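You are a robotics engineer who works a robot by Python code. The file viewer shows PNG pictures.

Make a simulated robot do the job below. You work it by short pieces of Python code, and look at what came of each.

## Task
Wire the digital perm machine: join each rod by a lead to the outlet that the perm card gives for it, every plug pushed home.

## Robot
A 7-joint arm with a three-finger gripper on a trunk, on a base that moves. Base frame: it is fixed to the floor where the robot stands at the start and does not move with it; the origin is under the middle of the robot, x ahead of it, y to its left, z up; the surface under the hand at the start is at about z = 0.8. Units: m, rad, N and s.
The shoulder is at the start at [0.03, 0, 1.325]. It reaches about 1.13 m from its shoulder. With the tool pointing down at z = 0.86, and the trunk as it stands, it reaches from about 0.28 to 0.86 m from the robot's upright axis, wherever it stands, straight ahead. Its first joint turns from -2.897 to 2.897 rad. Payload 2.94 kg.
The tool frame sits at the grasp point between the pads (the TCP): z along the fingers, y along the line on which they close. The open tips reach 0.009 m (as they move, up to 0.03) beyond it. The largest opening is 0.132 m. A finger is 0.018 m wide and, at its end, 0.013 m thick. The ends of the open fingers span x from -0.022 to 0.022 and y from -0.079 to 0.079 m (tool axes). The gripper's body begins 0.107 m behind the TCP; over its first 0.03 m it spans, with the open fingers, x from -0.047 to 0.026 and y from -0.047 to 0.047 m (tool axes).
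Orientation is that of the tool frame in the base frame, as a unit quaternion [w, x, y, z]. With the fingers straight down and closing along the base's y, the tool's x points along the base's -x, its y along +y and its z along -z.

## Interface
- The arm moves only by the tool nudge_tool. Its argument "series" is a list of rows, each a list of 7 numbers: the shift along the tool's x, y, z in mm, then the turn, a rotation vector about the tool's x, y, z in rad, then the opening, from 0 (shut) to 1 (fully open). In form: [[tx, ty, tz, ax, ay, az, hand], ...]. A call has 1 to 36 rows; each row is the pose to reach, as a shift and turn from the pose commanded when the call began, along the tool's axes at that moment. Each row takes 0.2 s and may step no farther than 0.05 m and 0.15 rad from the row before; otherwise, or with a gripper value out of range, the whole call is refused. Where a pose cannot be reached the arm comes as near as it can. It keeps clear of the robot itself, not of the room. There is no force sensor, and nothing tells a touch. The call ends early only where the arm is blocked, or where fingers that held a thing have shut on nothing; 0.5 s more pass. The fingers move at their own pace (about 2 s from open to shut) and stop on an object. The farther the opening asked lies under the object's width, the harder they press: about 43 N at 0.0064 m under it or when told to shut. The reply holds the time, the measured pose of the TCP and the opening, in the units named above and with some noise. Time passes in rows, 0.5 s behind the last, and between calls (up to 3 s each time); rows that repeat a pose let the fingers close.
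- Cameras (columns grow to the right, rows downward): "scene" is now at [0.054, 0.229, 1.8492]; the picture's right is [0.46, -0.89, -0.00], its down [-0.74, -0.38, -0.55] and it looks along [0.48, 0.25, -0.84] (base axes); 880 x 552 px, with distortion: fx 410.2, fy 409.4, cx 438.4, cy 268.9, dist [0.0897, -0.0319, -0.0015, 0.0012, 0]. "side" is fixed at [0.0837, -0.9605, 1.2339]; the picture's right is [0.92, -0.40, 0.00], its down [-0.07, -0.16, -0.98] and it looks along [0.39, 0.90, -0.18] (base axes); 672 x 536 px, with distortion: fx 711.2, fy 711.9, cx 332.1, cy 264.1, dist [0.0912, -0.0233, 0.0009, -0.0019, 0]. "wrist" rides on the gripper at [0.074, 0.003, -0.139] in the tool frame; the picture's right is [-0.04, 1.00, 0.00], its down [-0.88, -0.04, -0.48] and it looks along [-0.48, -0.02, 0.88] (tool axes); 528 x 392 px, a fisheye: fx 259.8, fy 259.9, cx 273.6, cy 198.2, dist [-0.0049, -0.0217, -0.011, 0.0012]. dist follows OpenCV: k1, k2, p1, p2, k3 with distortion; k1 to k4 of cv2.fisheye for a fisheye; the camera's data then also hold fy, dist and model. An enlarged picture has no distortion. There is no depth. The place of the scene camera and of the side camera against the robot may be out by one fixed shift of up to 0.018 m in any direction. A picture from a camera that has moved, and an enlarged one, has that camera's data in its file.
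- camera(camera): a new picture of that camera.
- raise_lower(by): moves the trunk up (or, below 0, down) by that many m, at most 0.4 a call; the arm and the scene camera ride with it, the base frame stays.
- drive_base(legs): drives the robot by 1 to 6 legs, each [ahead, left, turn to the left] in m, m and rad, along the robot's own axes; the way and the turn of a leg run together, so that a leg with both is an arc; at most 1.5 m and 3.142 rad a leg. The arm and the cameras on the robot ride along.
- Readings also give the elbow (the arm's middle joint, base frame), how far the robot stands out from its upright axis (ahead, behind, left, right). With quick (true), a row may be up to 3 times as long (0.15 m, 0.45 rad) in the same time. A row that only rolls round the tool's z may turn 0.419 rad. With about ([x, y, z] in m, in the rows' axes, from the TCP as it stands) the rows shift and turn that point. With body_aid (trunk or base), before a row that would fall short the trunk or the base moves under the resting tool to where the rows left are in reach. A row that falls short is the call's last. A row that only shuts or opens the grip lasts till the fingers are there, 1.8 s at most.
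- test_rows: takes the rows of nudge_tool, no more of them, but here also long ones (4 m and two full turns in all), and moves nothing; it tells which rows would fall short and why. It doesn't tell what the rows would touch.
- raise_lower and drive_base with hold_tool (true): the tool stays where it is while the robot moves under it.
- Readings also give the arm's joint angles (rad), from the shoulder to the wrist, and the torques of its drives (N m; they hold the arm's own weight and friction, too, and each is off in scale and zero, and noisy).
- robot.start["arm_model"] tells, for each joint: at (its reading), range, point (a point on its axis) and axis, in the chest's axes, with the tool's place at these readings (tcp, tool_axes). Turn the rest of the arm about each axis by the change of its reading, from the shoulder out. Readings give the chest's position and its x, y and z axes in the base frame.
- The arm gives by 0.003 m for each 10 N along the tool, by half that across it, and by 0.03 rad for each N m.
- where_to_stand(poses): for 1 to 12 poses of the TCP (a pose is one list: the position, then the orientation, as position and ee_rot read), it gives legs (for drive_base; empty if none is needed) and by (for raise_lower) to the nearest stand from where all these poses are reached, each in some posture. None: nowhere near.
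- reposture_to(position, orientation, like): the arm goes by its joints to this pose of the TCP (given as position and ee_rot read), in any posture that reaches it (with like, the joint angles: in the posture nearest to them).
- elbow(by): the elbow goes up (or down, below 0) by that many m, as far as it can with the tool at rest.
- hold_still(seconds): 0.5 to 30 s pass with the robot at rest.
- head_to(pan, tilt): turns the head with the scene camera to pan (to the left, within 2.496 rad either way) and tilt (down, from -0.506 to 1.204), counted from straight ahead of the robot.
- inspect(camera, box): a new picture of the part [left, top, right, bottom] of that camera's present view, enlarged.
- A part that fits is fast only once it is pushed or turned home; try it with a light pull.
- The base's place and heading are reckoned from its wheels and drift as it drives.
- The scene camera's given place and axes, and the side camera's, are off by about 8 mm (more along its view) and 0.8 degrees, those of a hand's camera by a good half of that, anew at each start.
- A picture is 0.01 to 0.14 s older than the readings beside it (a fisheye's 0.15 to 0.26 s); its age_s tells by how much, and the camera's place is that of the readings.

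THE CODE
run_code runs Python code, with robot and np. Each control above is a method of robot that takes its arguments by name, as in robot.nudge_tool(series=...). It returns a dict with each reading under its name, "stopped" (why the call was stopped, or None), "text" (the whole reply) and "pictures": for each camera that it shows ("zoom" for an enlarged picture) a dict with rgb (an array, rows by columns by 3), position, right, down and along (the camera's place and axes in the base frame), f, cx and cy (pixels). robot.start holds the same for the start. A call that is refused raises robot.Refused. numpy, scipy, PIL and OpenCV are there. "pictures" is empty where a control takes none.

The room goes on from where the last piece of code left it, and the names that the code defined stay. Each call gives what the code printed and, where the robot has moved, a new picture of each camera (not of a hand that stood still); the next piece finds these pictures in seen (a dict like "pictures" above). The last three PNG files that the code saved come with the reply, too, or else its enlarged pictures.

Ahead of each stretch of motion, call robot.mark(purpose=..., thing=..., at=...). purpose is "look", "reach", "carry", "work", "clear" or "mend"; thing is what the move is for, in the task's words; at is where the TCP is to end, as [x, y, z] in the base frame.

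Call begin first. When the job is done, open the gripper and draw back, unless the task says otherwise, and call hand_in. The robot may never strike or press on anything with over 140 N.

Request:
begin()

```text
The code runs in /workdir/runs/start0.
time_s: 0.0
position: [0.5058, -0.1814, 1.105]
ee_rot: [-0.001, 0.0, 1.0, 0.0]
gripper_width: 0.132
joint angles: [0.368, 0.188, 0.552, 1.758, 0.002, 0.641, -0.37]
joint torques: [-0.31, -26.72, -21.15, -9.46, 0.15, 0.14, 0.11]
elbow: [0.2389, -0.082, 1.6799]
trunk travel left (down, up): [-0.389, 0.151]
robot x, y, heading: [-0.0001, 0.0007, 0.0]
stands out: [0.57, 0.27, 0.305, 0.27]
chest position: [0.0055, -0.0014, 1.3241]
chest axes: [[1.0, 0.0, -0.0041], [0.0, 1.0, 0.0004], [0.0041, -0.0004, 1.0]]
head pan, tilt: [0.48, 0.988]
at 0 s; pictures: scene, wrist, side
```

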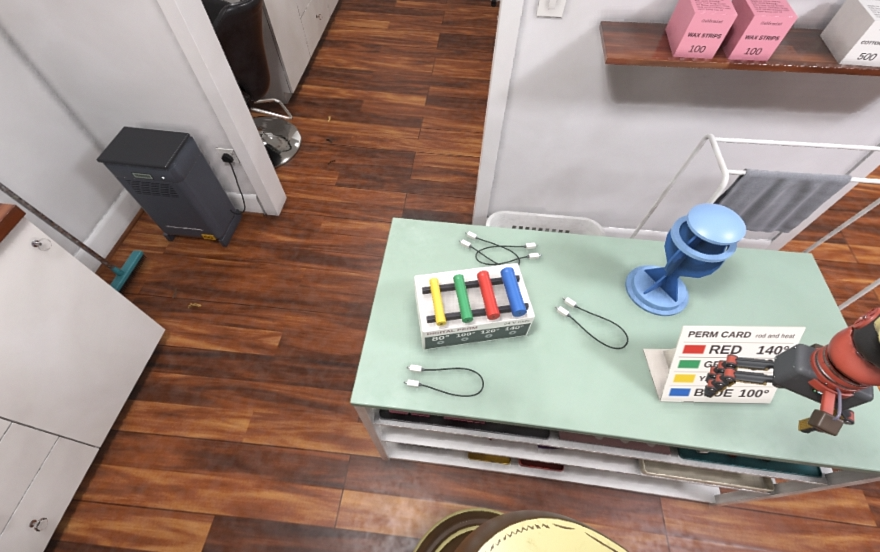

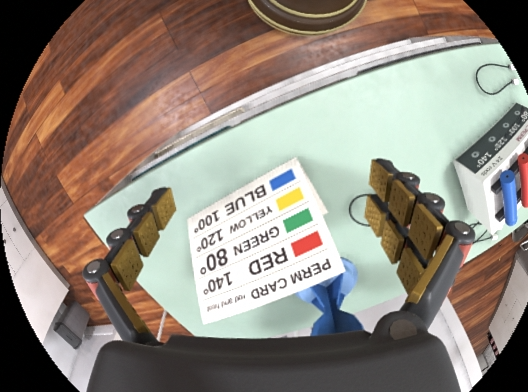

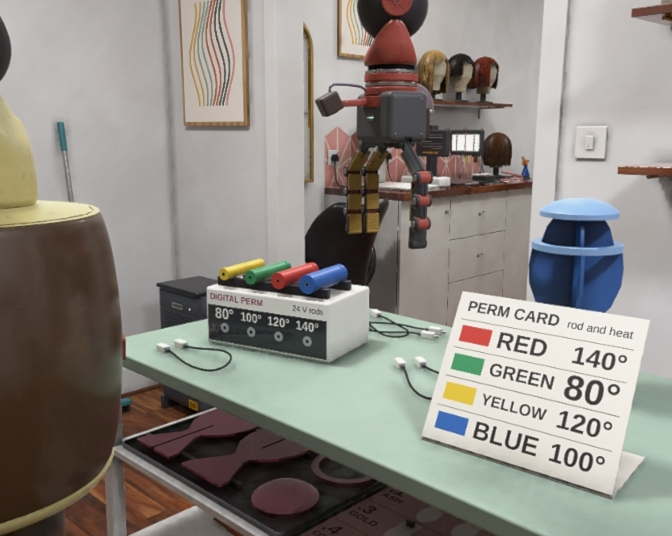

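```python
import pickle
from PIL import Image
print(robot.start.keys())
print(robot.start['arm_model'])
for k,v in robot.start['pictures'].items():
    print(k,{a:b for a,b in v.items() if a!='rgb'})
z1=robot.inspect(camera='scene',box=[395,220,565,350])['pictures']['zoom']
z2=robot.inspect(camera='side',box=[195,245,385,375])['pictures']['zoom']
z3=robot.inspect(camera='scene',box=[395,345,505,410])['pictures']['zoom']
print({a:b for a,b in z1.items() if a!='rgb'}, z1['rgb'].shape)
```

```text
dict_keys(['stopped', 'text', 'time_s', 'position', 'ee_rot', 'gripper_width', 'joint angles', 'joint torques', 'elbow', 'trunk travel left (down, up)', 'robot x, y, heading', 'stands out', 'chest position', 'chest axes', 'head pan, tilt', 'pictures', 'arm_model'])
{'at': [0.36826, 0.18902, 0.55152, 1.75737, 0.00175, 0.64088, -0.36966], 'range': [[-2.86234, 2.86234], [-1.46608, 2.05949], [-0.45379, 1.65806], [0.03491, 2.56563], [-2.86234, 2.86234], [-2.00713, 2.00713], [-3.00197, 3.00197]], 'point': [[0.0253, 0.0004, -0.1768], [0.0246, 0.0005, 0.0012], [0.0629, -0.0145, 0.221], [0.2317, -0.0799, 0.3586], [0.337, -0.1204, 0.2784], [0.4951, -0.1811, 0.0545], [0.4956, -0.1812, -0.0155]], 'axis': [[0.0041, -0.0004, -1.0], [0.3601, 0.9329, 0.0011], [0.3601, 0.9329, 0.0011], [0.3601, 0.9329, 0.0011], [0.5631, -0.2164, -0.7975], [0.3613, 0.9324, 0.0021], [0.0071, -0.0004, -1.0]], 'slides': [False, False, False, False, False, False, False], 'tcp': [0.497, -0.1813, -0.2135], 'tool_axes': [[-1.0, 0.0, -0.0071], [0.0, 1.0, -0.0004], [0.0071, -0.0004, -1.0]]}
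scene {'position': array([0.054 , 0.229 , 1.8492]), 'right': array([ 0.4613, -0.8873, -0.0022]), 'down': array([-0.743 , -0.3849, -0.5476]), 'along': array([ 0.485 ,  0.2542, -0.8367]), 'f': 410.2, 'cx': 438.4, 'cy': 268.9, 'fy': 409.4, 'dist': array([ 0.0897, -0.0319, -0.0015,  0.0012,  0.    ]), 'model': 'radial', 'age_s': 0.099}
wrist {'position': array([ 0.434 , -0.1797,  1.2441]), 'right': array([0.0439, 0.9991, 0.0011]), 'down': array([ 0.8791, -0.0391,  0.475 ]), 'along': array([ 0.4746, -0.0199, -0.88  ]), 'f': 259.8, 'cx': 273.6, 'cy': 198.2, 'fy': 259.9, 'dist': array([-0.0049, -0.0217, -0.011 ,  0.0012]), 'model': 'fisheye', 'age_s': 0.203}
side {'position': array([ 0.0837, -0.9605,  1.2339]), 'right': array([ 0.9177, -0.3973,  0.    ]), 'down': array([-0.0706, -0.1632, -0.9841]), 'along': array([ 0.391 ,  0.9031, -0.1778]), 'f': 711.2, 'cx': 332.1, 'cy': 264.1, 'fy': 711.9, 'dist': array([ 0.0912, -0.0233,  0.0009, -0.0019,  0.    ]), 'model': 'radial', 'age_s': 0.115}
{'position': array([0.054 , 0.229 , 1.8492]), 'right': array([ 0.4613, -0.8873, -0.0022]), 'down': array([-0.743 , -0.3849, -0.5476]), 'along': array([ 0.485 ,  0.2542, -0.8367]), 'f': 1731.5, 'cx': 266.6, 'cy': 206.2, 'age_s': 0.099} (548, 880, 3)
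at 0 s; pictures: 002_zoom.png, 003_zoom.png, 004_zoom.png
```

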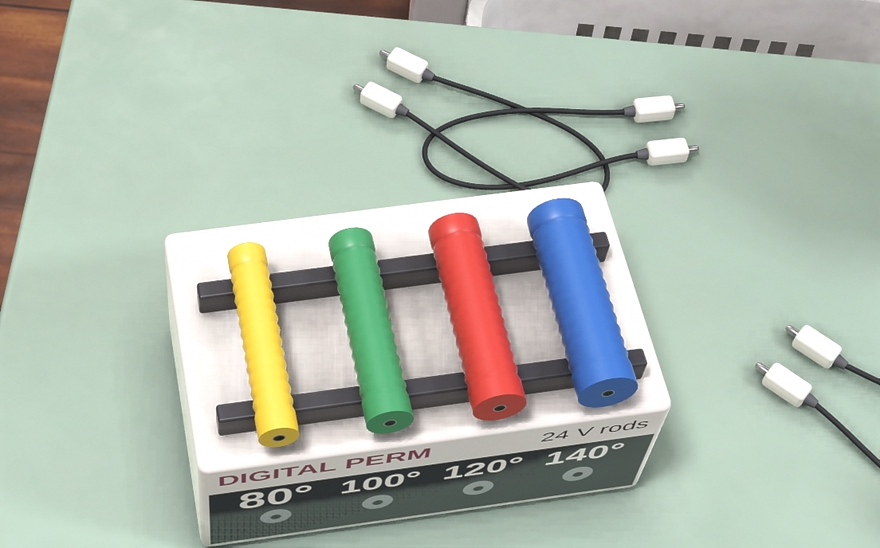

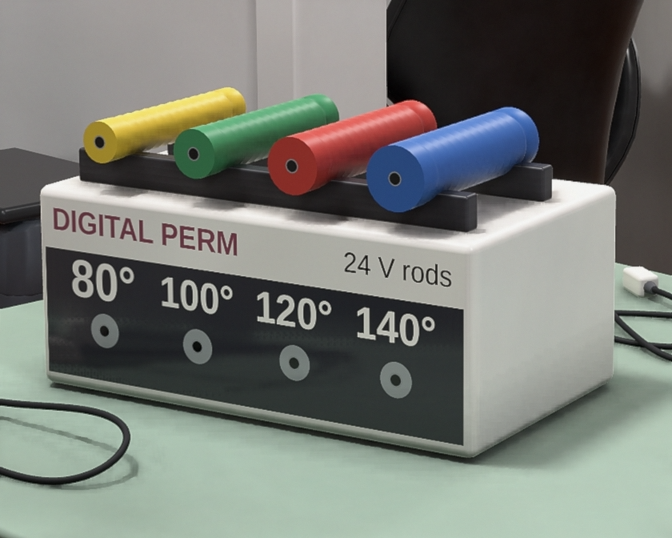

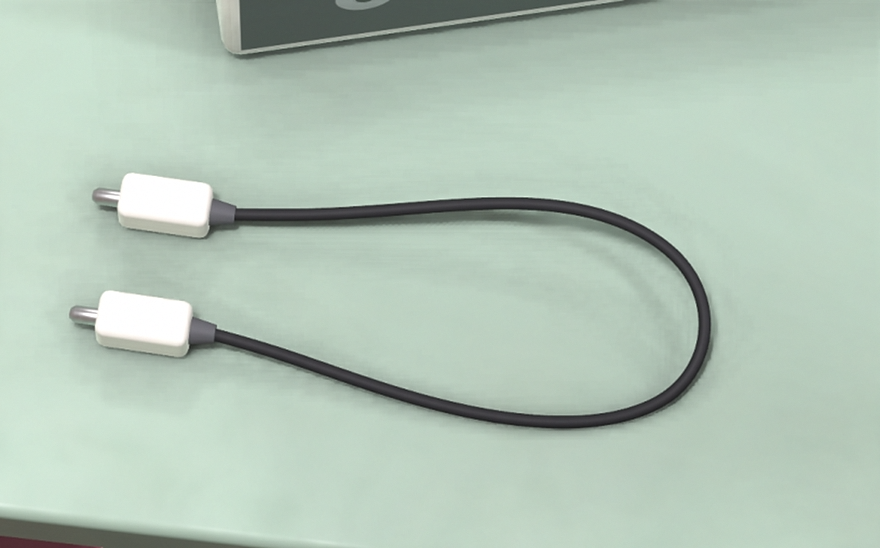

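```python
import cv2
from scipy.spatial.transform import Rotation as Rot
from scipy.optimize import least_squares
np.set_printoptions(precision=4,suppress=True,linewidth=160)
def camR(p):
    M=np.stack([p['right'],p['down'],p['along']],1).astype(float)
    U,S,Vt=np.linalg.svd(M); return U@Vt
def nrm(p,uv):
    uv=np.array(uv,float).reshape(-1,1,2)
    K=np.array([[p['f'],0,p['cx']],[0,p.get('fy',p['f']),p['cy']],[0,0,1]])
    if p.get('model')=='fisheye': return cv2.fisheye.undistortPoints(uv,K,np.array(p['dist'],float)).reshape(-1,2)
    if p.get('model')=='radial': return cv2.undistortPoints(uv,K,np.array(p['dist'],float)).reshape(-1,2)
    return ((uv.reshape(-1,2)-K[:2,2])/[K[0,0],K[1,1]])
def ray(p,uv):
    n=nrm(p,uv)[0]; d=camR(p)@np.array([n[0],n[1],1]); return np.array(p['position'],float),d/np.linalg.norm(d)
def proj(p,X):
    X=np.array(X,float).reshape(-1,3); c=(X-p['position'])@camR(p)
    K=np.array([[p['f'],0,p['cx']],[0,p.get('fy',p['f']),p['cy']],[0,0,1]])
    if p.get('model')=='fisheye': return cv2.fisheye.projectPoints(c.reshape(-1,1,3),np.zeros(3),np.zeros(3),K,np.array(p['dist'],float))[0].reshape(-1,2)
    d=np.array(p['dist'],float) if p.get('model')=='radial' else np.zeros(5)
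    return cv2.projectPoints(c,np.zeros(3),np.zeros(3),K,d)[0].reshape(-1,2)
def onz(p,uv,z):
    o,d=ray(p,uv); return o+d*(z-o[2])/d[2]
def tri(obs):
    A=np.zeros((3,3));b=np.zeros(3);rs=[ray(p,uv) for p,uv in obs]
    for o,d in rs:
        P=np.eye(3)-np.outer(d,d);A+=P;b+=P@o
    X=np.linalg.solve(A,b)
    return X,[np.linalg.norm(np.cross(X-o,d)) for o,d in rs]
s1=dict(Y=(278.5,438),G=(389,423),R=(498.5,408),B=(608,393.5),o80=(274.5,516.5),o100=(377,502),o120=(478,488),o140=(578,474))
s2=dict(Y=(100,142),G=(193,154),R=(291,166),B=(394,179),o80=(104.5,331),o100=(197.5,346.5),o120=(294.5,363),o140=(395.5,380))
for k in s1: print(k,tri([(z1,s1[k]),(z2,s2[k])]))
print('corner',tri([(z1,(637,487)),(z2,(472,459))]))
z4=robot.inspect(camera='side',box=[140,320,252,390])['pictures']['zoom']
z5=robot.inspect(camera='side',box=[355,295,467,405])['pictures']['zoom']
z6=robot.inspect(camera='scene',box=[545,285,645,355])['pictures']['zoom']
```

```text
Y (array([0.4395, 0.4213, 0.9571]), [np.float64(0.004164273858467204), np.float64(0.004164273858467122)])
G (array([0.4781, 0.3697, 0.9561]), [np.float64(0.004901550264085365), np.float64(0.004901550264085475)])
R (array([0.517 , 0.3179, 0.9553]), [np.float64(0.005770665559901909), np.float64(0.005770665559901856)])
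B (array([0.5559, 0.2652, 0.9544]), [np.float64(0.006507417889715614), np.float64(0.0065074178897158155)])
o80 (array([0.439 , 0.4231, 0.8455]), [np.float64(0.0047014395500996516), np.float64(0.004701439550099673)])
o100 (array([0.4781, 0.3707, 0.8449]), [np.float64(0.005465465121263397), np.float64(0.005465465121263451)])
o120 (array([0.517 , 0.3184, 0.8441]), [np.float64(0.006281807602063345), np.float64(0.006281807602063339)])
o140 (array([0.5558, 0.266 , 0.8435]), [np.float64(0.006930080546811507), np.float64(0.006930080546811522)])
corner (array([0.5843, 0.2296, 0.8059]), [np.float64(0.007761180772914571), np.float64(0.007761180772914511)])
at 0 s; pictures: 005_zoom.png, 006_zoom.png, 007_zoom.png
```

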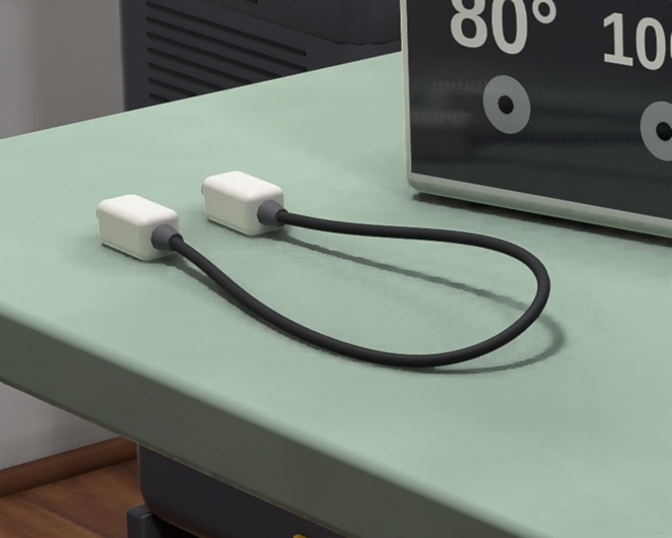

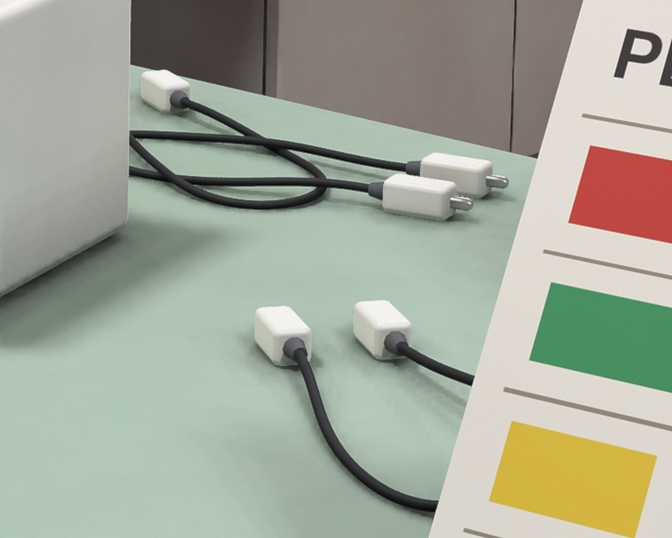

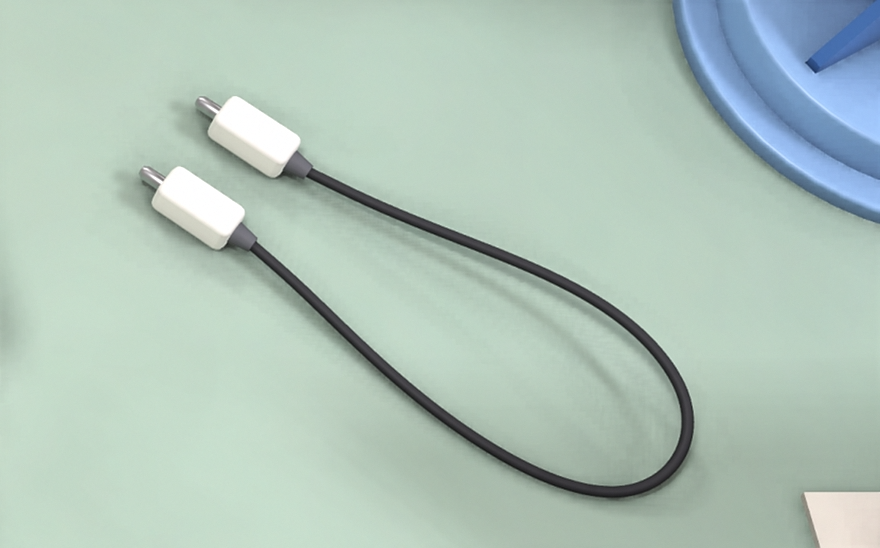

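```python
S0=robot.start['pictures']
for nm,uv in dict(FL=(351,403),BL=(393,218),BR=(811,253),FR=(870,468),stand=(657,290),cardL=(661,401),cardLb=(643,349)).items(): print(nm,onz(S0['scene'],uv,0.805))
print('A1',onz(z3,(94,196),.813),onz(z3,(120,200),.813),onz(z3,(211,209),.813),onz(z3,(236,214),.813))
print('A2',onz(z3,(70,314),.813),onz(z3,(216,334),.813))
cab=[(236,214),(300,217),(400,209),(500,203),(580,210),(650,238),(695,280),(706,320),(690,370),(640,408),(570,422),(480,415),(400,395),(300,363),(216,334)]
P=np.array([onz(z3,c,.812) for c in cab]);print('len',np.linalg.norm(np.diff(P,axis=0),axis=1).sum())
print('B1',onz(z6,(197,100),.813),onz(z6,(309,172),.813)); print('B2',onz(z6,(141,170),.813),onz(z6,(254,245),.813))
print('C1',onz(z1,(380,53),.813),onz(z1,(434,77),.813)); print('C2',onz(z1,(353,88),.813),onz(z1,(408,113),.813))
print('D1',onz(z1,(685,106),.813),onz(z1,(625,112),.813)); print('D2',onz(z1,(698,149),.813),onz(z1,(637,154),.813))
g1=robot.inspect(camera='side',box=[300,60,470,260])['pictures']['zoom']
g2=robot.inspect(camera='scene',box=[690,335,850,440])['pictures']['zoom']
g3=robot.inspect(camera='scene',box=[450,220,550,280])['pictures']['zoom']
```

```text
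FL [0.2053 0.5551 0.805 ]
BL [0.7688 0.7723 0.805 ]
BR [ 1.214  -0.4057  0.805 ]
FR [ 0.6284 -0.5371  0.805 ]
stand [ 0.8831 -0.045   0.805 ]
cardL [ 0.5655 -0.1163  0.805 ]
cardLb [ 0.6824 -0.0501  0.805 ]
A1 [0.3446 0.4756 0.813 ] [0.3473 0.4674 0.813 ] [0.3583 0.4398 0.813 ] [0.3606 0.4318 0.813 ]
A2 [0.3074 0.463  0.813 ] [0.3232 0.4187 0.813 ]
len 0.3438784378037241
B1 [0.7303 0.1829 0.813 ] [0.7203 0.1377 0.813 ]
B2 [0.6931 0.1918 0.813 ] [0.6828 0.1463 0.813 ]
C1 [0.8175 0.5315 0.813 ] [0.8155 0.4856 0.813 ]
C2 [0.7782 0.5352 0.813 ] [0.7761 0.4888 0.813 ]
D1 [0.8765 0.3089 0.813 ] [0.8509 0.3464 0.813 ]
D2 [0.8439 0.287  0.813 ] [0.8192 0.325  0.813 ]
at 0 s; pictures: 008_zoom.png, 009_zoom.png, 010_zoom.png
```

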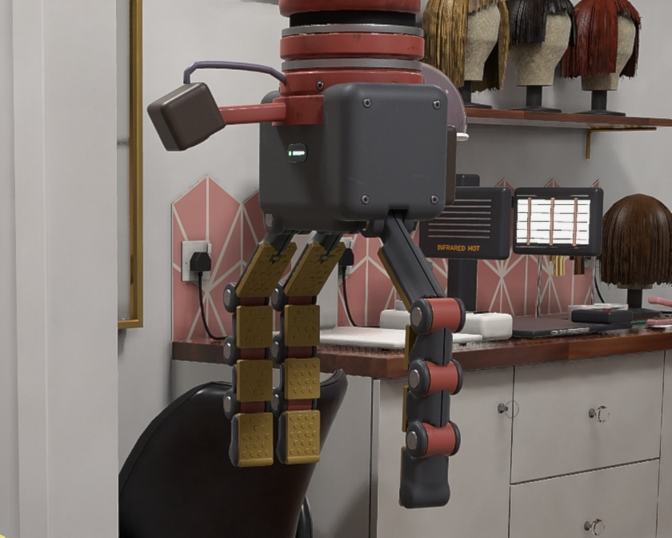

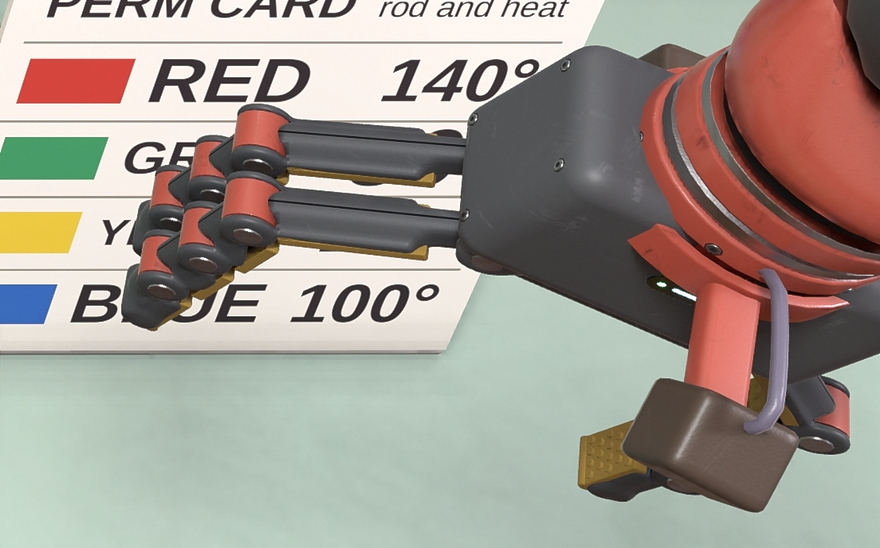

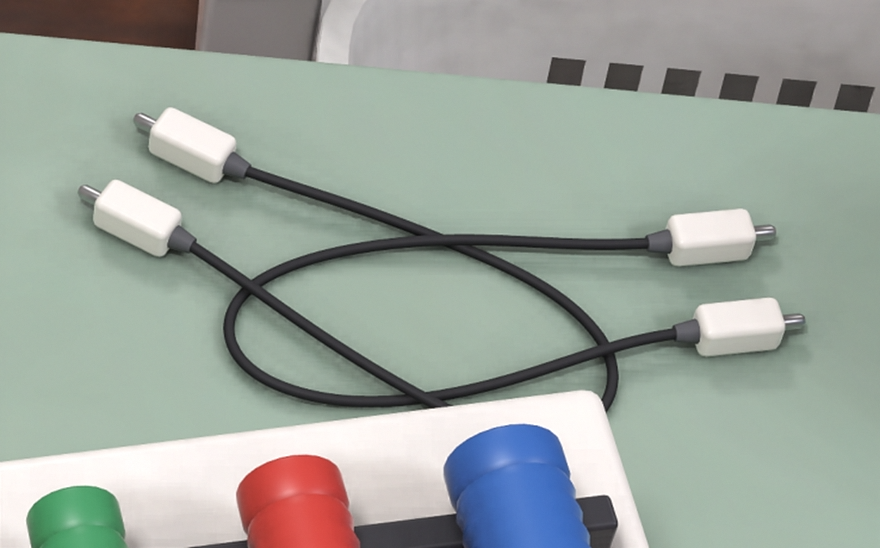

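```python
for i in range(3):
    r=robot.camera(camera='wrist'); print(r.keys()); print(r.get('position'),r.get('ee_rot'),r['pictures']['wrist']['position'],r['pictures']['wrist']['along'])
def q2R(q): return Rot.from_quat([q[1],q[2],q[3],q[0]]).as_matrix()
def R2q(R):
    q=Rot.from_matrix(R).as_quat(); return [q[3],q[0],q[1],q[2]]
def Rtool(yaw,tilt):
    f=np.array([np.cos(yaw),np.sin(yaw),0]); l=np.array([-np.sin(yaw),np.cos(yaw),0]); up=np.array([0,0,1.])
    z=-up*np.cos(tilt)+f*np.sin(tilt); return np.stack([np.cross(l,z),l,z],1)
D=np.radians
T=D(11)
poses=[[0.777,0.512,0.835]+R2q(Rtool(D(87),T)),[0.8315,0.306,0.835]+R2q(Rtool(D(-57),T)),[0.315,0.441,0.835]+R2q(Rtool(D(110),T)),[0.41,0.40,0.98]+R2q(Rtool(D(37),T)),[0.688,0.169,0.835]+R2q(Rtool(D(77),T))]
print(robot.where_to_stand(poses=[[float(x) for x in p] for p in poses])['text'])
w1=robot.inspect(camera='wrist',box=[110,170,220,260])['pictures']['zoom']
w2=robot.inspect(camera='wrist',box=[340,145,470,245])['pictures']['zoom']
w3=robot.inspect(camera='wrist',box=[420,95,528,215])['pictures']['zoom']
for w in (w1,w2,w3): print({a:b for a,b in w.items() if a!='rgb'}, w['rgb'].shape)
```

```text
dict_keys(['stopped', 'text', 'taken', 'pictures'])
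None None [ 0.434  -0.1797  1.2441] [ 0.4746 -0.0199 -0.88  ]
dict_keys(['stopped', 'text', 'taken', 'pictures'])
None None [ 0.434  -0.1797  1.2441] [ 0.4746 -0.0199 -0.88  ]
dict_keys(['stopped', 'text', 'taken', 'pictures'])
None None [ 0.434  -0.1797  1.2441] [ 0.4746 -0.0199 -0.88  ]
legs: [[0.075, 0.075, 0.0]]
by: -0.2
{'position': array([ 0.434 , -0.1797,  1.2441]), 'right': array([0.0439, 0.9991, 0.0011]), 'down': array([ 0.8791, -0.0391,  0.475 ]), 'along': array([ 0.4746, -0.0199, -0.88  ]), 'f': 969.6, 'cx': 731.2, 'cy': 187.4, 'age_s': 0.203} (528, 528, 3)
{'position': array([ 0.434 , -0.1797,  1.2441]), 'right': array([0.0439, 0.9991, 0.0011]), 'down': array([ 0.8791, -0.0391,  0.475 ]), 'along': array([ 0.4746, -0.0199, -0.88  ]), 'f': 731.1, 'cx': -191.2, 'cy': 276.1, 'age_s': 0.203} (528, 528, 3)
{'position': array([ 0.434 , -0.1797,  1.2441]), 'right': array([0.0439, 0.9991, 0.0011]), 'down': array([ 0.8791, -0.0391,  0.475 ]), 'along': array([ 0.4746, -0.0199, -0.88  ]), 'f': 234.4, 'cx': 25.1, 'cy': 502.6, 'age_s': 0.203} (528, 528, 3)
at 0 s; pictures: scene, wrist, side, 015_zoom.png, 016_zoom.png, 017_zoom.png
```

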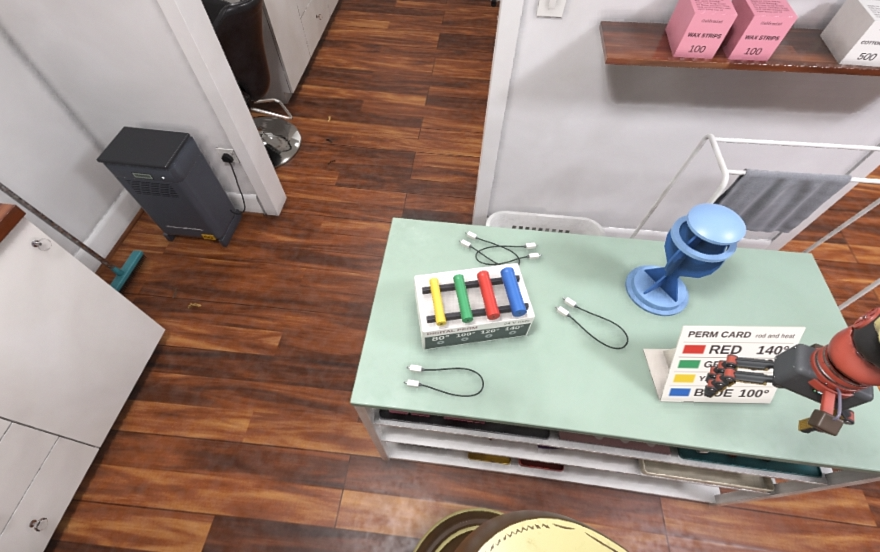

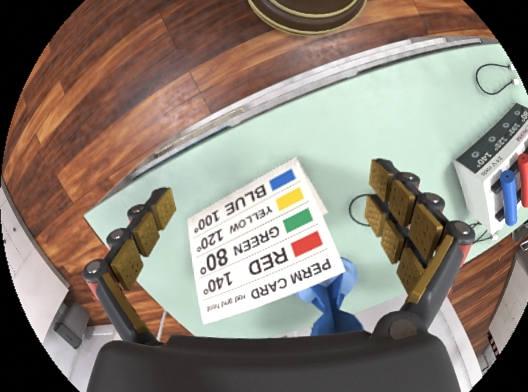

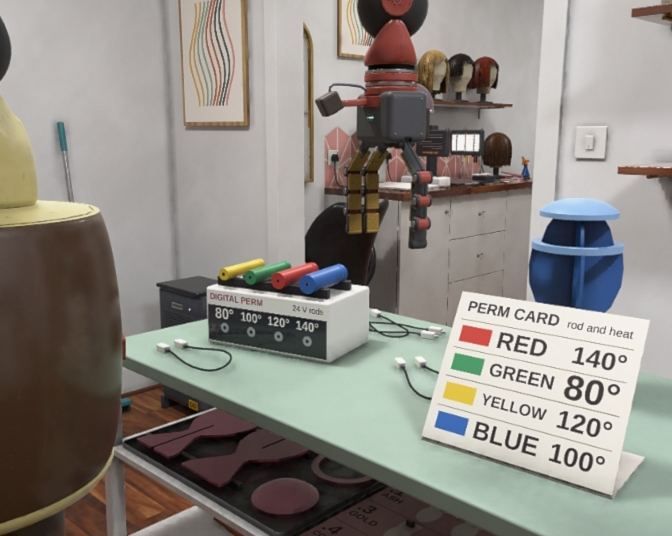

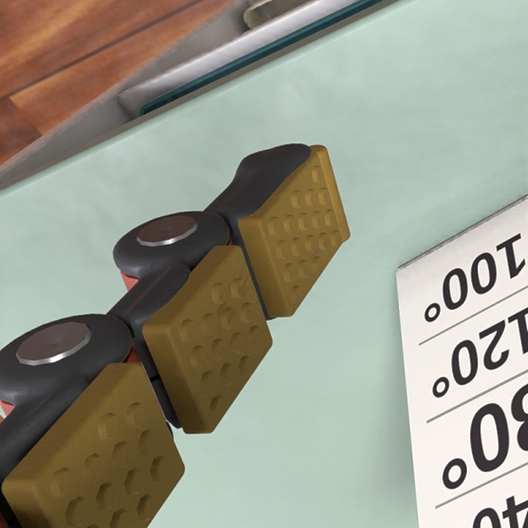

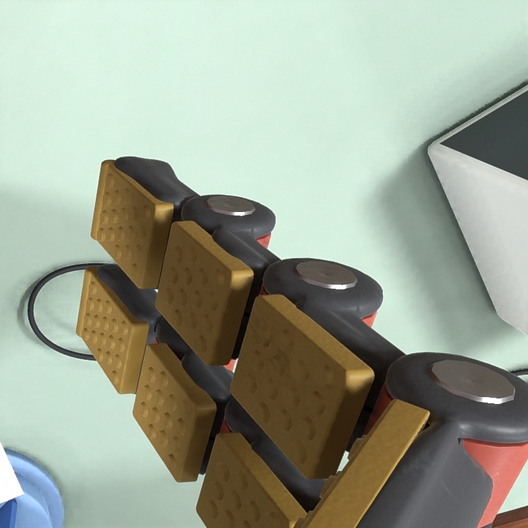

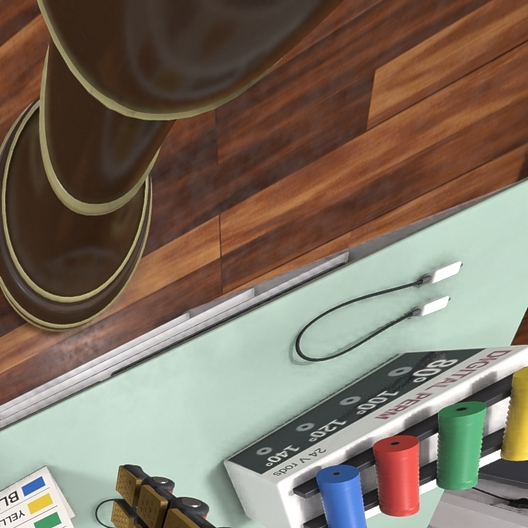

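```python
AM=robot.start['arm_model']; q0=np.array(AM['at']); rng=np.array(AM['range']); PT=np.array(AM['point']); AX=np.array(AM['axis']); AX/=np.linalg.norm(AX,axis=1)[:,None]
def fk(q):
    R=np.eye(3);t=np.zeros(3)
    for i in range(7):
        Ri=Rot.from_rotvec(AX[i]*(q[i]-q0[i])).as_matrix(); t=t+R@(PT[i]-Ri@PT[i]); R=R@Ri
    return R@np.array(AM['tcp'])+t, R@np.array(AM['tool_axes']).T
def ik(p,R,chest,qi=None,Rc=np.eye(3)):
    qi=q0 if qi is None else qi
    def f(q):
        a,b=fk(q); return np.r_[(Rc@a+chest-p)*10,Rot.from_matrix((Rc@b).T@R).as_rotvec()*3,0.01*(q-qi)]
    s=least_squares(f,np.clip(qi,rng[:,0]+1e-3,rng[:,1]-1e-3),bounds=(rng[:,0],rng[:,1])); return s.x,np.linalg.norm(s.fun[:3])/10,np.linalg.norm(s.fun[3:6])/3
tg=dict(C2=([0.777,0.503,0.835],87),C2hi=([0.75,0.503,1.25],87),D2=([0.8265,0.314,0.835],-57),A2=([0.315,0.441,0.835],110),R1=([0.41,0.40,0.98],37),O4=([0.53,0.25,0.86],37),B2=([0.688,0.169,0.835],77),edge=([0.40,0.2,0.835],0))
for st in ([0.035,0.14,0],[0.045,0.13,-0.1],[0.045,0.13,0],[0.075,0.075,-0.2]):
    print(st)
    for k,(p,y) in tg.items():
        print('  ',k,ik(np.array(p),Rtool(D(y),T),np.array(st)+[0.0055,-0.0014,1.3241]))
# finger tips in tool frame
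Rt0=q2R(robot.start['ee_rot']); pt0=np.array(robot.start['position'])
def on_tool_y(p,uv,y,Rt,pt):
    o,d=ray(p,uv); o=Rt.T@(o-pt); d=Rt.T@d; return o+d*(y-o[1])/d[1]
for uv in [(326,147),(349,237),(261,220),(290,316)]: print(on_tool_y(w1,uv,-0.066,Rt0,pt0))
for uv in [(102,161),(91,236),(86,270),(77,331),(157,205),(143,288),(135,324),(123,392)]: print(on_tool_y(w2,uv,0.066,Rt0,pt0))
print(Rt0.T@(w1['position']-pt0), Rt0.T@camR(w1))
```

```text
[0.035, 0.14, 0]
   C2 (array([-0.4161,  1.3248,  0.226 ,  0.759 ,  0.2516,  0.7638, -1.2782]), np.float64(1.003950492558329e-05), np.float64(3.1791307962965955e-05))
   C2hi (array([-0.4295,  0.7082,  0.1917,  0.9926,  0.187 ,  1.1691, -1.1549]), np.float64(6.44869909176888e-06), np.float64(2.6753887741102257e-05))
   D2 (array([-0.2891,  1.2775,  0.2786,  0.7812, -0.2636,  0.7706,  1.4702]), np.float64(8.705756487050965e-06), np.float64(4.550127222243953e-05))
   A2 (array([-0.7615,  0.0131,  1.6581,  1.2087,  0.7716,  0.2578, -1.9061]), np.float64(1.5334610962021645e-05), np.float64(0.00012970942677655148))
   R1 (array([-0.6485,  0.2288,  0.7276,  1.9828,  0.1628,  0.0136, -0.1595]), np.float64(5.056987655833716e-06), np.float64(5.576594195653943e-05))
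   O4 (array([-0.1875,  0.1661,  1.4268,  1.2235,  0.5028,  0.1783, -0.9469]), np.float64(7.38113930426449e-06), np.float64(8.195587802905879e-05))
   B2 (array([ 0.0323,  0.8067,  0.7377,  1.125 ,  0.4221,  0.4751, -1.7526]), np.float64(3.873157497698239e-06), np.float64(4.928032822951499e-05))
   edge (array([-0.2125,  0.3559,  1.1336,  1.788 ,  0.1239, -0.322 ,  0.0913]), np.float64(4.541513535080513e-06), np.float64(2.186428463002341e-05))
[0.045, 0.13, -0.1]
   C2 (array([-0.433 ,  1.0999,  0.2781,  0.8904,  0.2402,  0.8007, -1.2465]), np.float64(7.132255890825816e-06), np.float64(2.607734837502951e-05))
   C2hi (array([-0.447 ,  0.691 ,  0.1103,  0.9007,  0.1746,  1.3535, -1.1015]), np.float64(8.705066089912404e-06), np.float64(3.378169647066932e-05))
   D2 (array([-0.3053,  1.0511,  0.3295,  0.9148, -0.2533,  0.8142,  1.4713]), np.float64(6.63614586801193e-06), np.float64(4.2093191872789126e-05))
   A2 (array([-0.799 , -0.2053,  1.4909,  1.487 ,  0.56  ,  0.3355, -1.6478]), np.float64(7.611949700460428e-06), np.float64(7.280367965093936e-05))
   R1 (array([-0.6847, -0.0237,  0.6958,  2.03  , -0.0185,  0.2506,  0.0567]), np.float64(5.027460137201697e-06), np.float64(3.511686875559267e-05))
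   O4 (array([-0.2148,  0.0765,  1.1097,  1.5977,  0.4118,  0.2034, -0.828 ]), np.float64(5.16860554854167e-06), np.float64(5.680286814949855e-05))
   B2 (array([ 0.0163,  0.6023,  0.7012,  1.2987,  0.3759,  0.534 , -1.6838]), np.float64(3.092719549072875e-06), np.float64(4.136005612286935e-05))
   edge (array([-0.2542,  0.0855,  1.0278,  2.0218,  0.2615, -0.1815, -0.0074]), np.float64(4.505427638911194e-06), np.float64(2.0652872623544405e-05))
[0.045, 0.13, 0]
   C2 (array([-0.4333,  1.3043,  0.2426,  0.7788,  0.2546,  0.7453, -1.2662]), np.float64(9.387848117823497e-06), np.float64(3.0113339319773818e-05))
   C2hi (array([-0.4473,  0.691 ,  0.2004,  1.0114,  0.1864,  1.1559, -1.139 ]), np.float64(6.1285001153987166e-06), np.float64(2.567964694678057e-05))
   D2 (array([-0.3056,  1.2514,  0.3016,  0.8035, -0.2692,  0.7552,  1.4939]), np.float64(8.116467378805523e-06), np.float64(4.569527243467494e-05))
   A2 (array([-0.7999,  0.0128,  1.6581,  1.209 ,  0.7816,  0.2508, -1.8781]), np.float64(1.5814295538894506e-05), np.float64(0.00013287314578243534))
   R1 (array([-0.6854,  0.0963,  0.9194,  1.8666, -0.0663,  0.0705,  0.1056]), np.float64(8.367164637925014e-06), np.float64(0.00010996955298172728))
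   O4 (array([-0.2151,  0.1394,  1.4536,  1.2285,  0.4989,  0.1697, -0.9163]), np.float64(7.496224971824633e-06), np.float64(8.32132794523386e-05))
   B2 (array([ 0.0162,  0.7757,  0.7762,  1.1321,  0.4354,  0.4589, -1.7514]), np.float64(4.0341347384902056e-06), np.float64(5.152146835194306e-05))
   edge (array([-0.2547,  0.3438,  1.1505,  1.7947,  0.1438, -0.3326,  0.1144]), np.float64(4.817746262670596e-06), np.float64(2.245975363473221e-05))
[0.075, 0.075, -0.2]
   C2 (array([-0.5142,  0.9429,  0.2717,  0.9599,  0.2139,  0.8779, -1.1335]), np.float64(6.2826462508037195e-06), np.float64(2.3705273046653627e-05))
   C2hi (array([-0.5306,  0.781 , -0.0156,  0.6768,  0.1625,  1.5957, -0.975 ]), np.float64(1.775106100024852e-05), np.float64(5.992346572181042e-05))
   D2 (array([-0.3873,  0.8691,  0.3353,  1.013 , -0.2381,  0.9054,  1.5275]), np.float64(5.853509966753492e-06), np.float64(4.003830091402535e-05))
   A2 (array([-0.9516, -0.1251,  1.0384,  1.778 ,  0.4511,  0.3774, -1.3823]), np.float64(5.036812550097738e-06), np.float64(4.904564948248554e-05))
   R1 (array([-0.8399, -0.1353,  0.5632,  2.0202, -0.069 ,  0.5085,  0.2516]), np.float64(5.367769611706547e-06), np.float64(3.077289337637882e-05))
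   O4 (array([-0.3614,  0.0465,  0.7371,  1.9195,  0.2138,  0.2635, -0.4857]), np.float64(2.2068098149841303e-06), np.float64(1.544466001314738e-05))
   B2 (array([-0.0789,  0.3914,  0.6552,  1.4759,  0.3341,  0.5907, -1.5403]), np.float64(2.2815866252247674e-06), np.float64(3.34137220073002e-05))
   edge (array([-0.4769, -0.5096,  1.2416,  1.9987, -0.3415,  0.2577,  0.8008]), np.float64(1.1986595310671464e-05), np.float64(9.900192328884548e-05))
[ 0.0066 -0.066   0.0008]
[-0.01   -0.066   0.0003]
[ 0.0072 -0.066  -0.0233]
[-0.0088 -0.066  -0.0237]
[0.013  0.066  0.0195]
[-0.0057  0.066   0.0192]
[-0.0149  0.066   0.019 ]
[-0.0324  0.066   0.0187]
[ 0.0145  0.066  -0.0096]
[-0.0032  0.066  -0.0106]
[-0.012   0.066  -0.0103]
[-0.0291  0.066  -0.0109]
[ 0.0721  0.0017 -0.139 ] [[-0.0439 -0.8782 -0.4764]
 [ 0.999  -0.0391 -0.0199]
 [-0.0012 -0.4768  0.879 ]]
at 0 s; pictures: none, as the robot has not moved
```

```python
w1b=robot.inspect(camera='wrist',box=[135,178,195,238])['pictures']['zoom']
w2b=robot.inspect(camera='wrist',box=[338,152,426,240])['pictures']['zoom']
from scipy.interpolate import PchipInterpolator, CubicSpline
from scipy.spatial.transform import Slerp
ST={}
def upd(r,show=True):
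    ST['r']=r; ST['p']=np.array(r['position']); ST['R']=q2R(r['ee_rot']); ST['w']=r['gripper_width']
    if show: print('t',r['time_s'],'p',ST['p'],'q',r['ee_rot'],'w',ST['w'],'stopped',r['stopped'],'\n  j',r['joint angles'],'\n  tq',r['joint torques'],'chest',r['chest position'])
    return r
robot.mark(purpose='reach',thing='leads at the perm machine',at=[0.541,-0.041,1.105])
r=upd(robot.drive_base(legs=[[0.035,0.14,0.0]])); print(r['text'])
```

```text
t 1.9 p [ 0.5391 -0.0412  1.1059] q [-0.001, 0.0, 1.0, 0.0] w 0.132 stopped None 
  j [0.368, 0.19, 0.552, 1.756, 0.0, 0.642, -0.368] 
  tq [0.68, -27.13, -20.99, -9.16, 0.02, 0.05, 0.05] chest [0.039, 0.1412, 1.3244]
time_s: 1.9
position: [0.5391, -0.0412, 1.1059]
ee_rot: [-0.001, 0.0, 1.0, 0.0]
gripper_width: 0.132
joint angles: [0.368, 0.19, 0.552, 1.756, 0.0, 0.642, -0.368]
joint torques: [0.68, -27.13, -20.99, -9.16, 0.02, 0.05, 0.05]
elbow: [0.2714, 0.0583, 1.6819]
trunk travel left (down, up): [-0.389, 0.151]
robot x, y, heading: [0.0348, 0.1364, 0.008]
stands out: [0.571, 0.287, 0.307, 0.27]
chest position: [0.039, 0.1412, 1.3244]
chest axes: [[1.0, 0.0001, -0.0045], [-0.0001, 1.0, -0.0006], [0.0045, 0.0006, 1.0]]
head pan, tilt: [0.48, 0.988]
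at 2 s; pictures: scene, wrist, side, 019_zoom.png, 020_zoom.png
```

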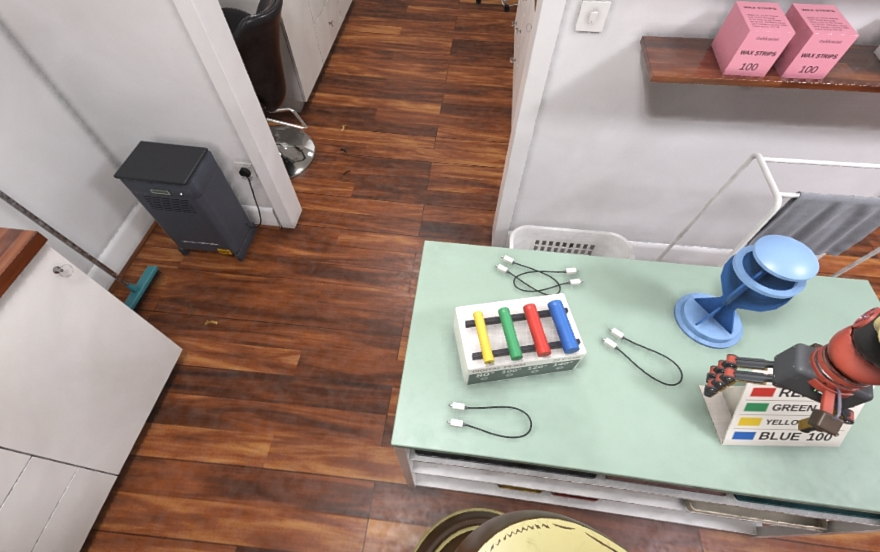

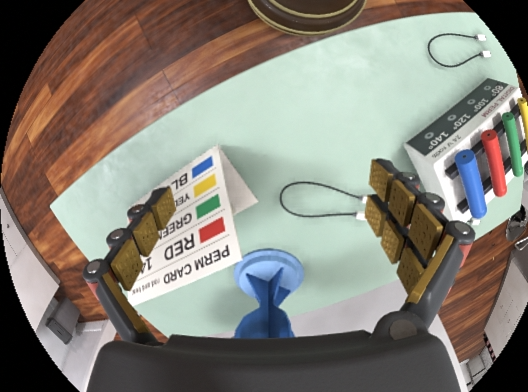

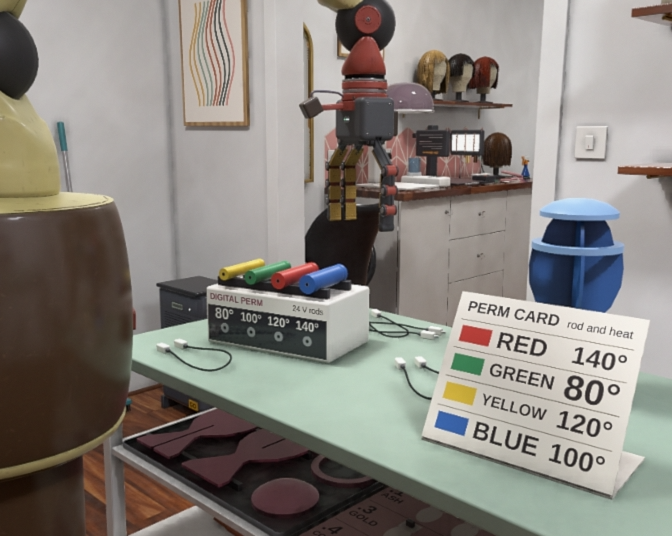

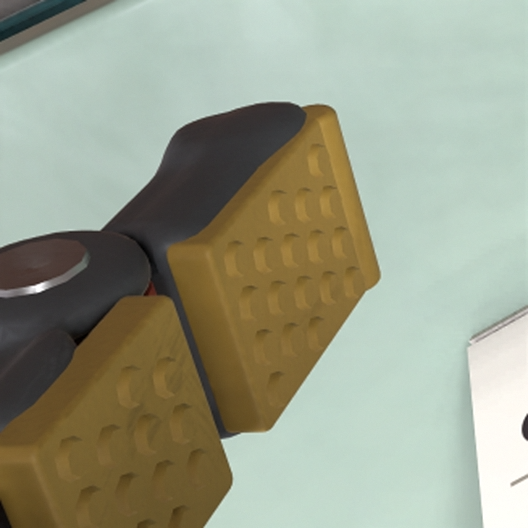

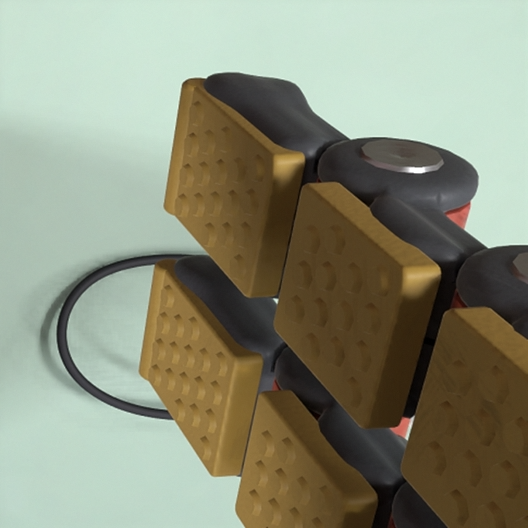

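```python
S1=dict(seen)
for k,v in S1.items(): print(k,{a:b for a,b in v.items() if a in('position','right','down','along')})
print(ST['R'].T@(S1['wrist']['position']-ST['p']), ST['R'].T@camR(S1['wrist']))
def zoom(cam,box):
    z=robot.inspect(camera=cam,box=[int(round(b)) for b in box])['pictures']['zoom']; z['cam']=cam; z['tcp']=ST['p'].copy(); z['Rt']=ST['R'].copy(); return z
a1=zoom('scene',[440,245,630,395])
a2=zoom('scene',[435,385,555,455])
a3=zoom('wrist',[400,65,528,185])
```

```text
scene {'position': array([0.0871, 0.3709, 1.8489]), 'right': array([ 0.4614, -0.8872, -0.0015]), 'down': array([-0.7431, -0.3855, -0.547 ]), 'along': array([ 0.4847,  0.2535, -0.8372])}
wrist {'position': array([ 0.4655, -0.037 ,  1.245 ]), 'right': array([ 0.0425,  0.9991, -0.0004]), 'down': array([ 0.8799, -0.0373,  0.4737]), 'along': array([ 0.4733, -0.0204, -0.8807])}
side {'position': array([ 0.0837, -0.9605,  1.2339]), 'right': array([ 0.9177, -0.3973,  0.    ]), 'down': array([-0.0706, -0.1632, -0.9841]), 'along': array([ 0.391 ,  0.9031, -0.1778])}
[ 0.0739  0.0042 -0.139 ] [[-0.0425 -0.8789 -0.475 ]
 [ 0.9991 -0.0373 -0.0204]
 [ 0.0003 -0.4755  0.8797]]
at 2 s; pictures: 023_zoom.png, 024_zoom.png, 025_zoom.png
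```

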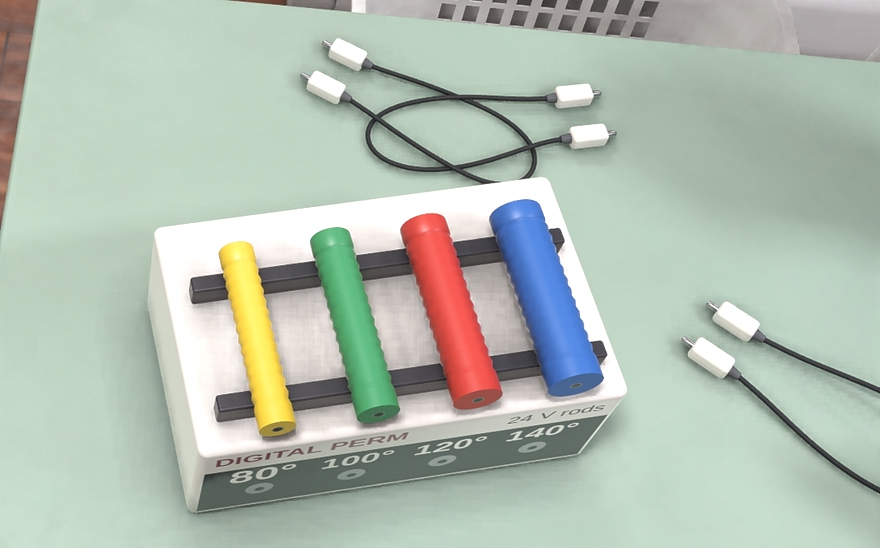

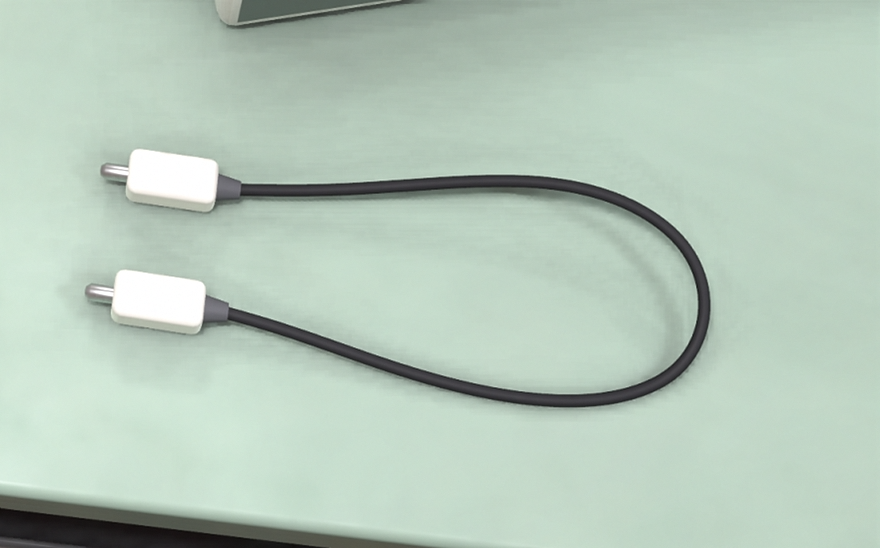

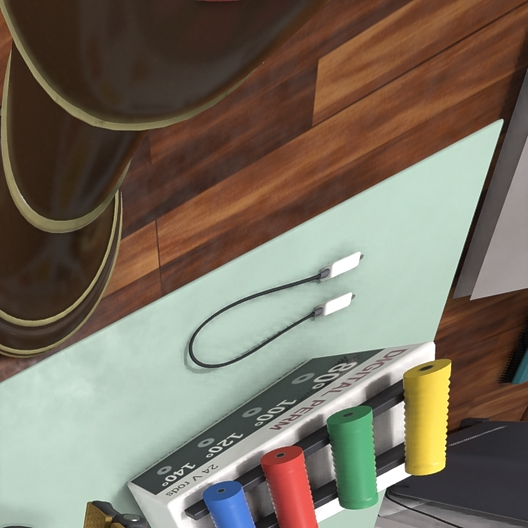

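```python
print(onz(a2,(101,170),.813),onz(a2,(240,189),.813),onz(a2,(85,292),.813),onz(a2,(228,312),.813))
CMD=dict(p=np.array([0.5393,-0.0408,1.1057]),R=ST['R'].copy(),g=1.0)
def plan(wps,g=None,v=0.18,w=0.6,nmin=2,gspan=(0,1),hold=0):
    """smooth rows through waypoints (p,R) from the commanded pose"""
    P=np.array([CMD['p']]+[np.array(a,float) for a,b in wps]); Rs=Rot.from_matrix([CMD['R']]+[b for a,b in wps])
    d=np.maximum(np.linalg.norm(np.diff(P,axis=0),axis=1)/v,(Rs[:-1].inv()*Rs[1:]).magnitude()/w)+1e-4
    s=np.r_[0,np.cumsum(d)]; fp=PchipInterpolator(s,P); fr=Slerp(s,Rs)
    g=CMD['g'] if g is None else g
    n=max(nmin,int(np.ceil(s[-1]/0.2))+1)
    while True:
        wt=np.ones(n)
        if n>=4: wt[0]=wt[-1]=0.45
        if n>=8: wt[1]=wt[-2]=0.85
        tt=np.clip(np.cumsum(wt)/wt.sum(),0,1); rows=[];pp=CMD['p'];Rp=CMD['R'];ok=True
        for t in tt:
            p=fp(t*s[-1]);R=fr(min(t*s[-1],s[-1])).as_matrix()
            if np.linalg.norm(p-pp)>0.049 or Rot.from_matrix(Rp.T@R).magnitude()>0.147: ok=False
            pp,Rp=p,R
            gg=CMD['g']+(g-CMD['g'])*np.clip((t-gspan[0])/max(gspan[1]-gspan[0],1e-6),0,1)
            rows.append([float(x) for x in np.r_[CMD['R'].T@(p-CMD['p'])*1000,Rot.from_matrix(CMD['R'].T@R).as_rotvec(),np.clip(gg,0,1)]])
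        if ok: break
        n+=1
    return rows+[rows[-1]]*hold,P[-1],Rs[-1].as_matrix(),g
def go(wps,show=True,**k):
    rows,p,R,g=plan(wps,**k)
    r=upd(robot.nudge_tool(series=rows),show)
    if r['stopped']:
        print('STOPPED',r['text']); CMD.update(p=ST['p'].copy(),R=ST['R'].copy(),g=g)
    else: CMD.update(p=p,R=R,g=g)
    if show: print('  rows',len(rows),'err mm',(ST['p']-p)*1000,'rot mrad',Rot.from_matrix(ST['R']@R.T).as_rotvec()*1000)
    return r
wps=[([0.45,0.22,1.10],Rtool(D(55),D(5))),([0.358,0.438,1.06],Rtool(D(110.5),T))]
rows=plan(wps,g=0.22)[0]; print(len(rows),robot.test_rows(series=rows)['text'])
robot.mark(purpose='reach',thing='first plug of the front lead',at=[0.358,0.438,1.06])
r=go(wps,g=0.22)
S2=r['pictures']
```

```text
[0.3426 0.4771 0.813 ] [0.3583 0.4333 0.813 ] [0.3051 0.4641 0.813 ] [0.321 0.42  0.813]
18 every row is in reach
t 6.7 p [0.3552 0.4366 1.0602] q [-0.055, 0.819, -0.566, -0.081] w 0.0283 stopped None 
  j [-0.672, -0.045, 0.82, 1.911, 0.45, 0.433, -1.667] 
  tq [0.06, -19.87, -19.62, -7.84, 0.18, 0.25, 0.08] chest [0.0364, 0.1434, 1.3241]
  rows 18 err mm [-2.8 -1.4  0.2] rot mrad [3.2449 2.9304 3.7204]
at 7 s; pictures: scene, wrist, side
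```

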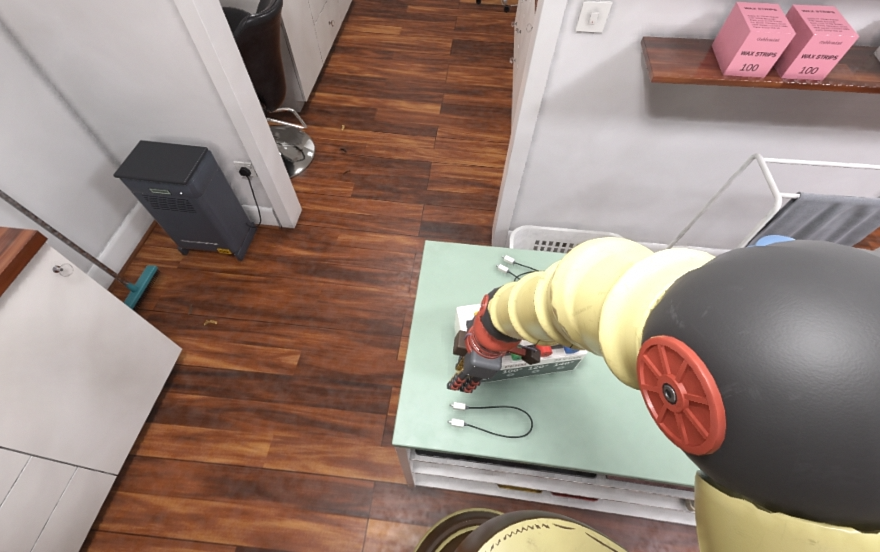

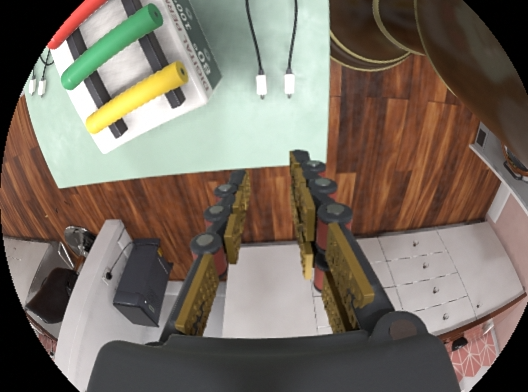

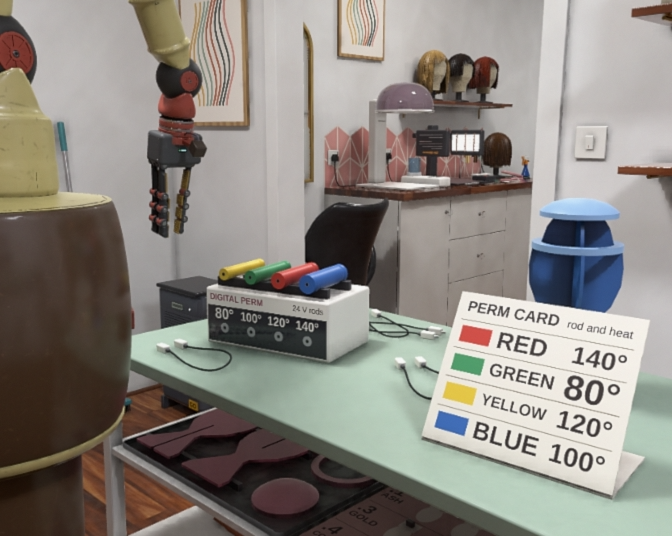

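```python
b1=zoom('wrist',[232,50,320,120])
b2=zoom('wrist',[120,0,240,120])
b3=zoom('wrist',[215,135,335,245])
for b in (b1,b2,b3): print(b['f'],b['cx'],b['cy'])
print(ST['R'].T@(b1['position']-ST['p']), ST['R'].T@camR(b1))
```

```text
1361.2 248.8 920.3
571.7 576.2 706.3
1099.0 257.5 301.1
[ 0.0738  0.0008 -0.1411] [[-0.0429 -0.8817 -0.4699]
 [ 0.9991 -0.0382 -0.0196]
 [-0.0006 -0.4703  0.8825]]
at 7 s; pictures: 029_zoom.png, 030_zoom.png, 031_zoom.png
```

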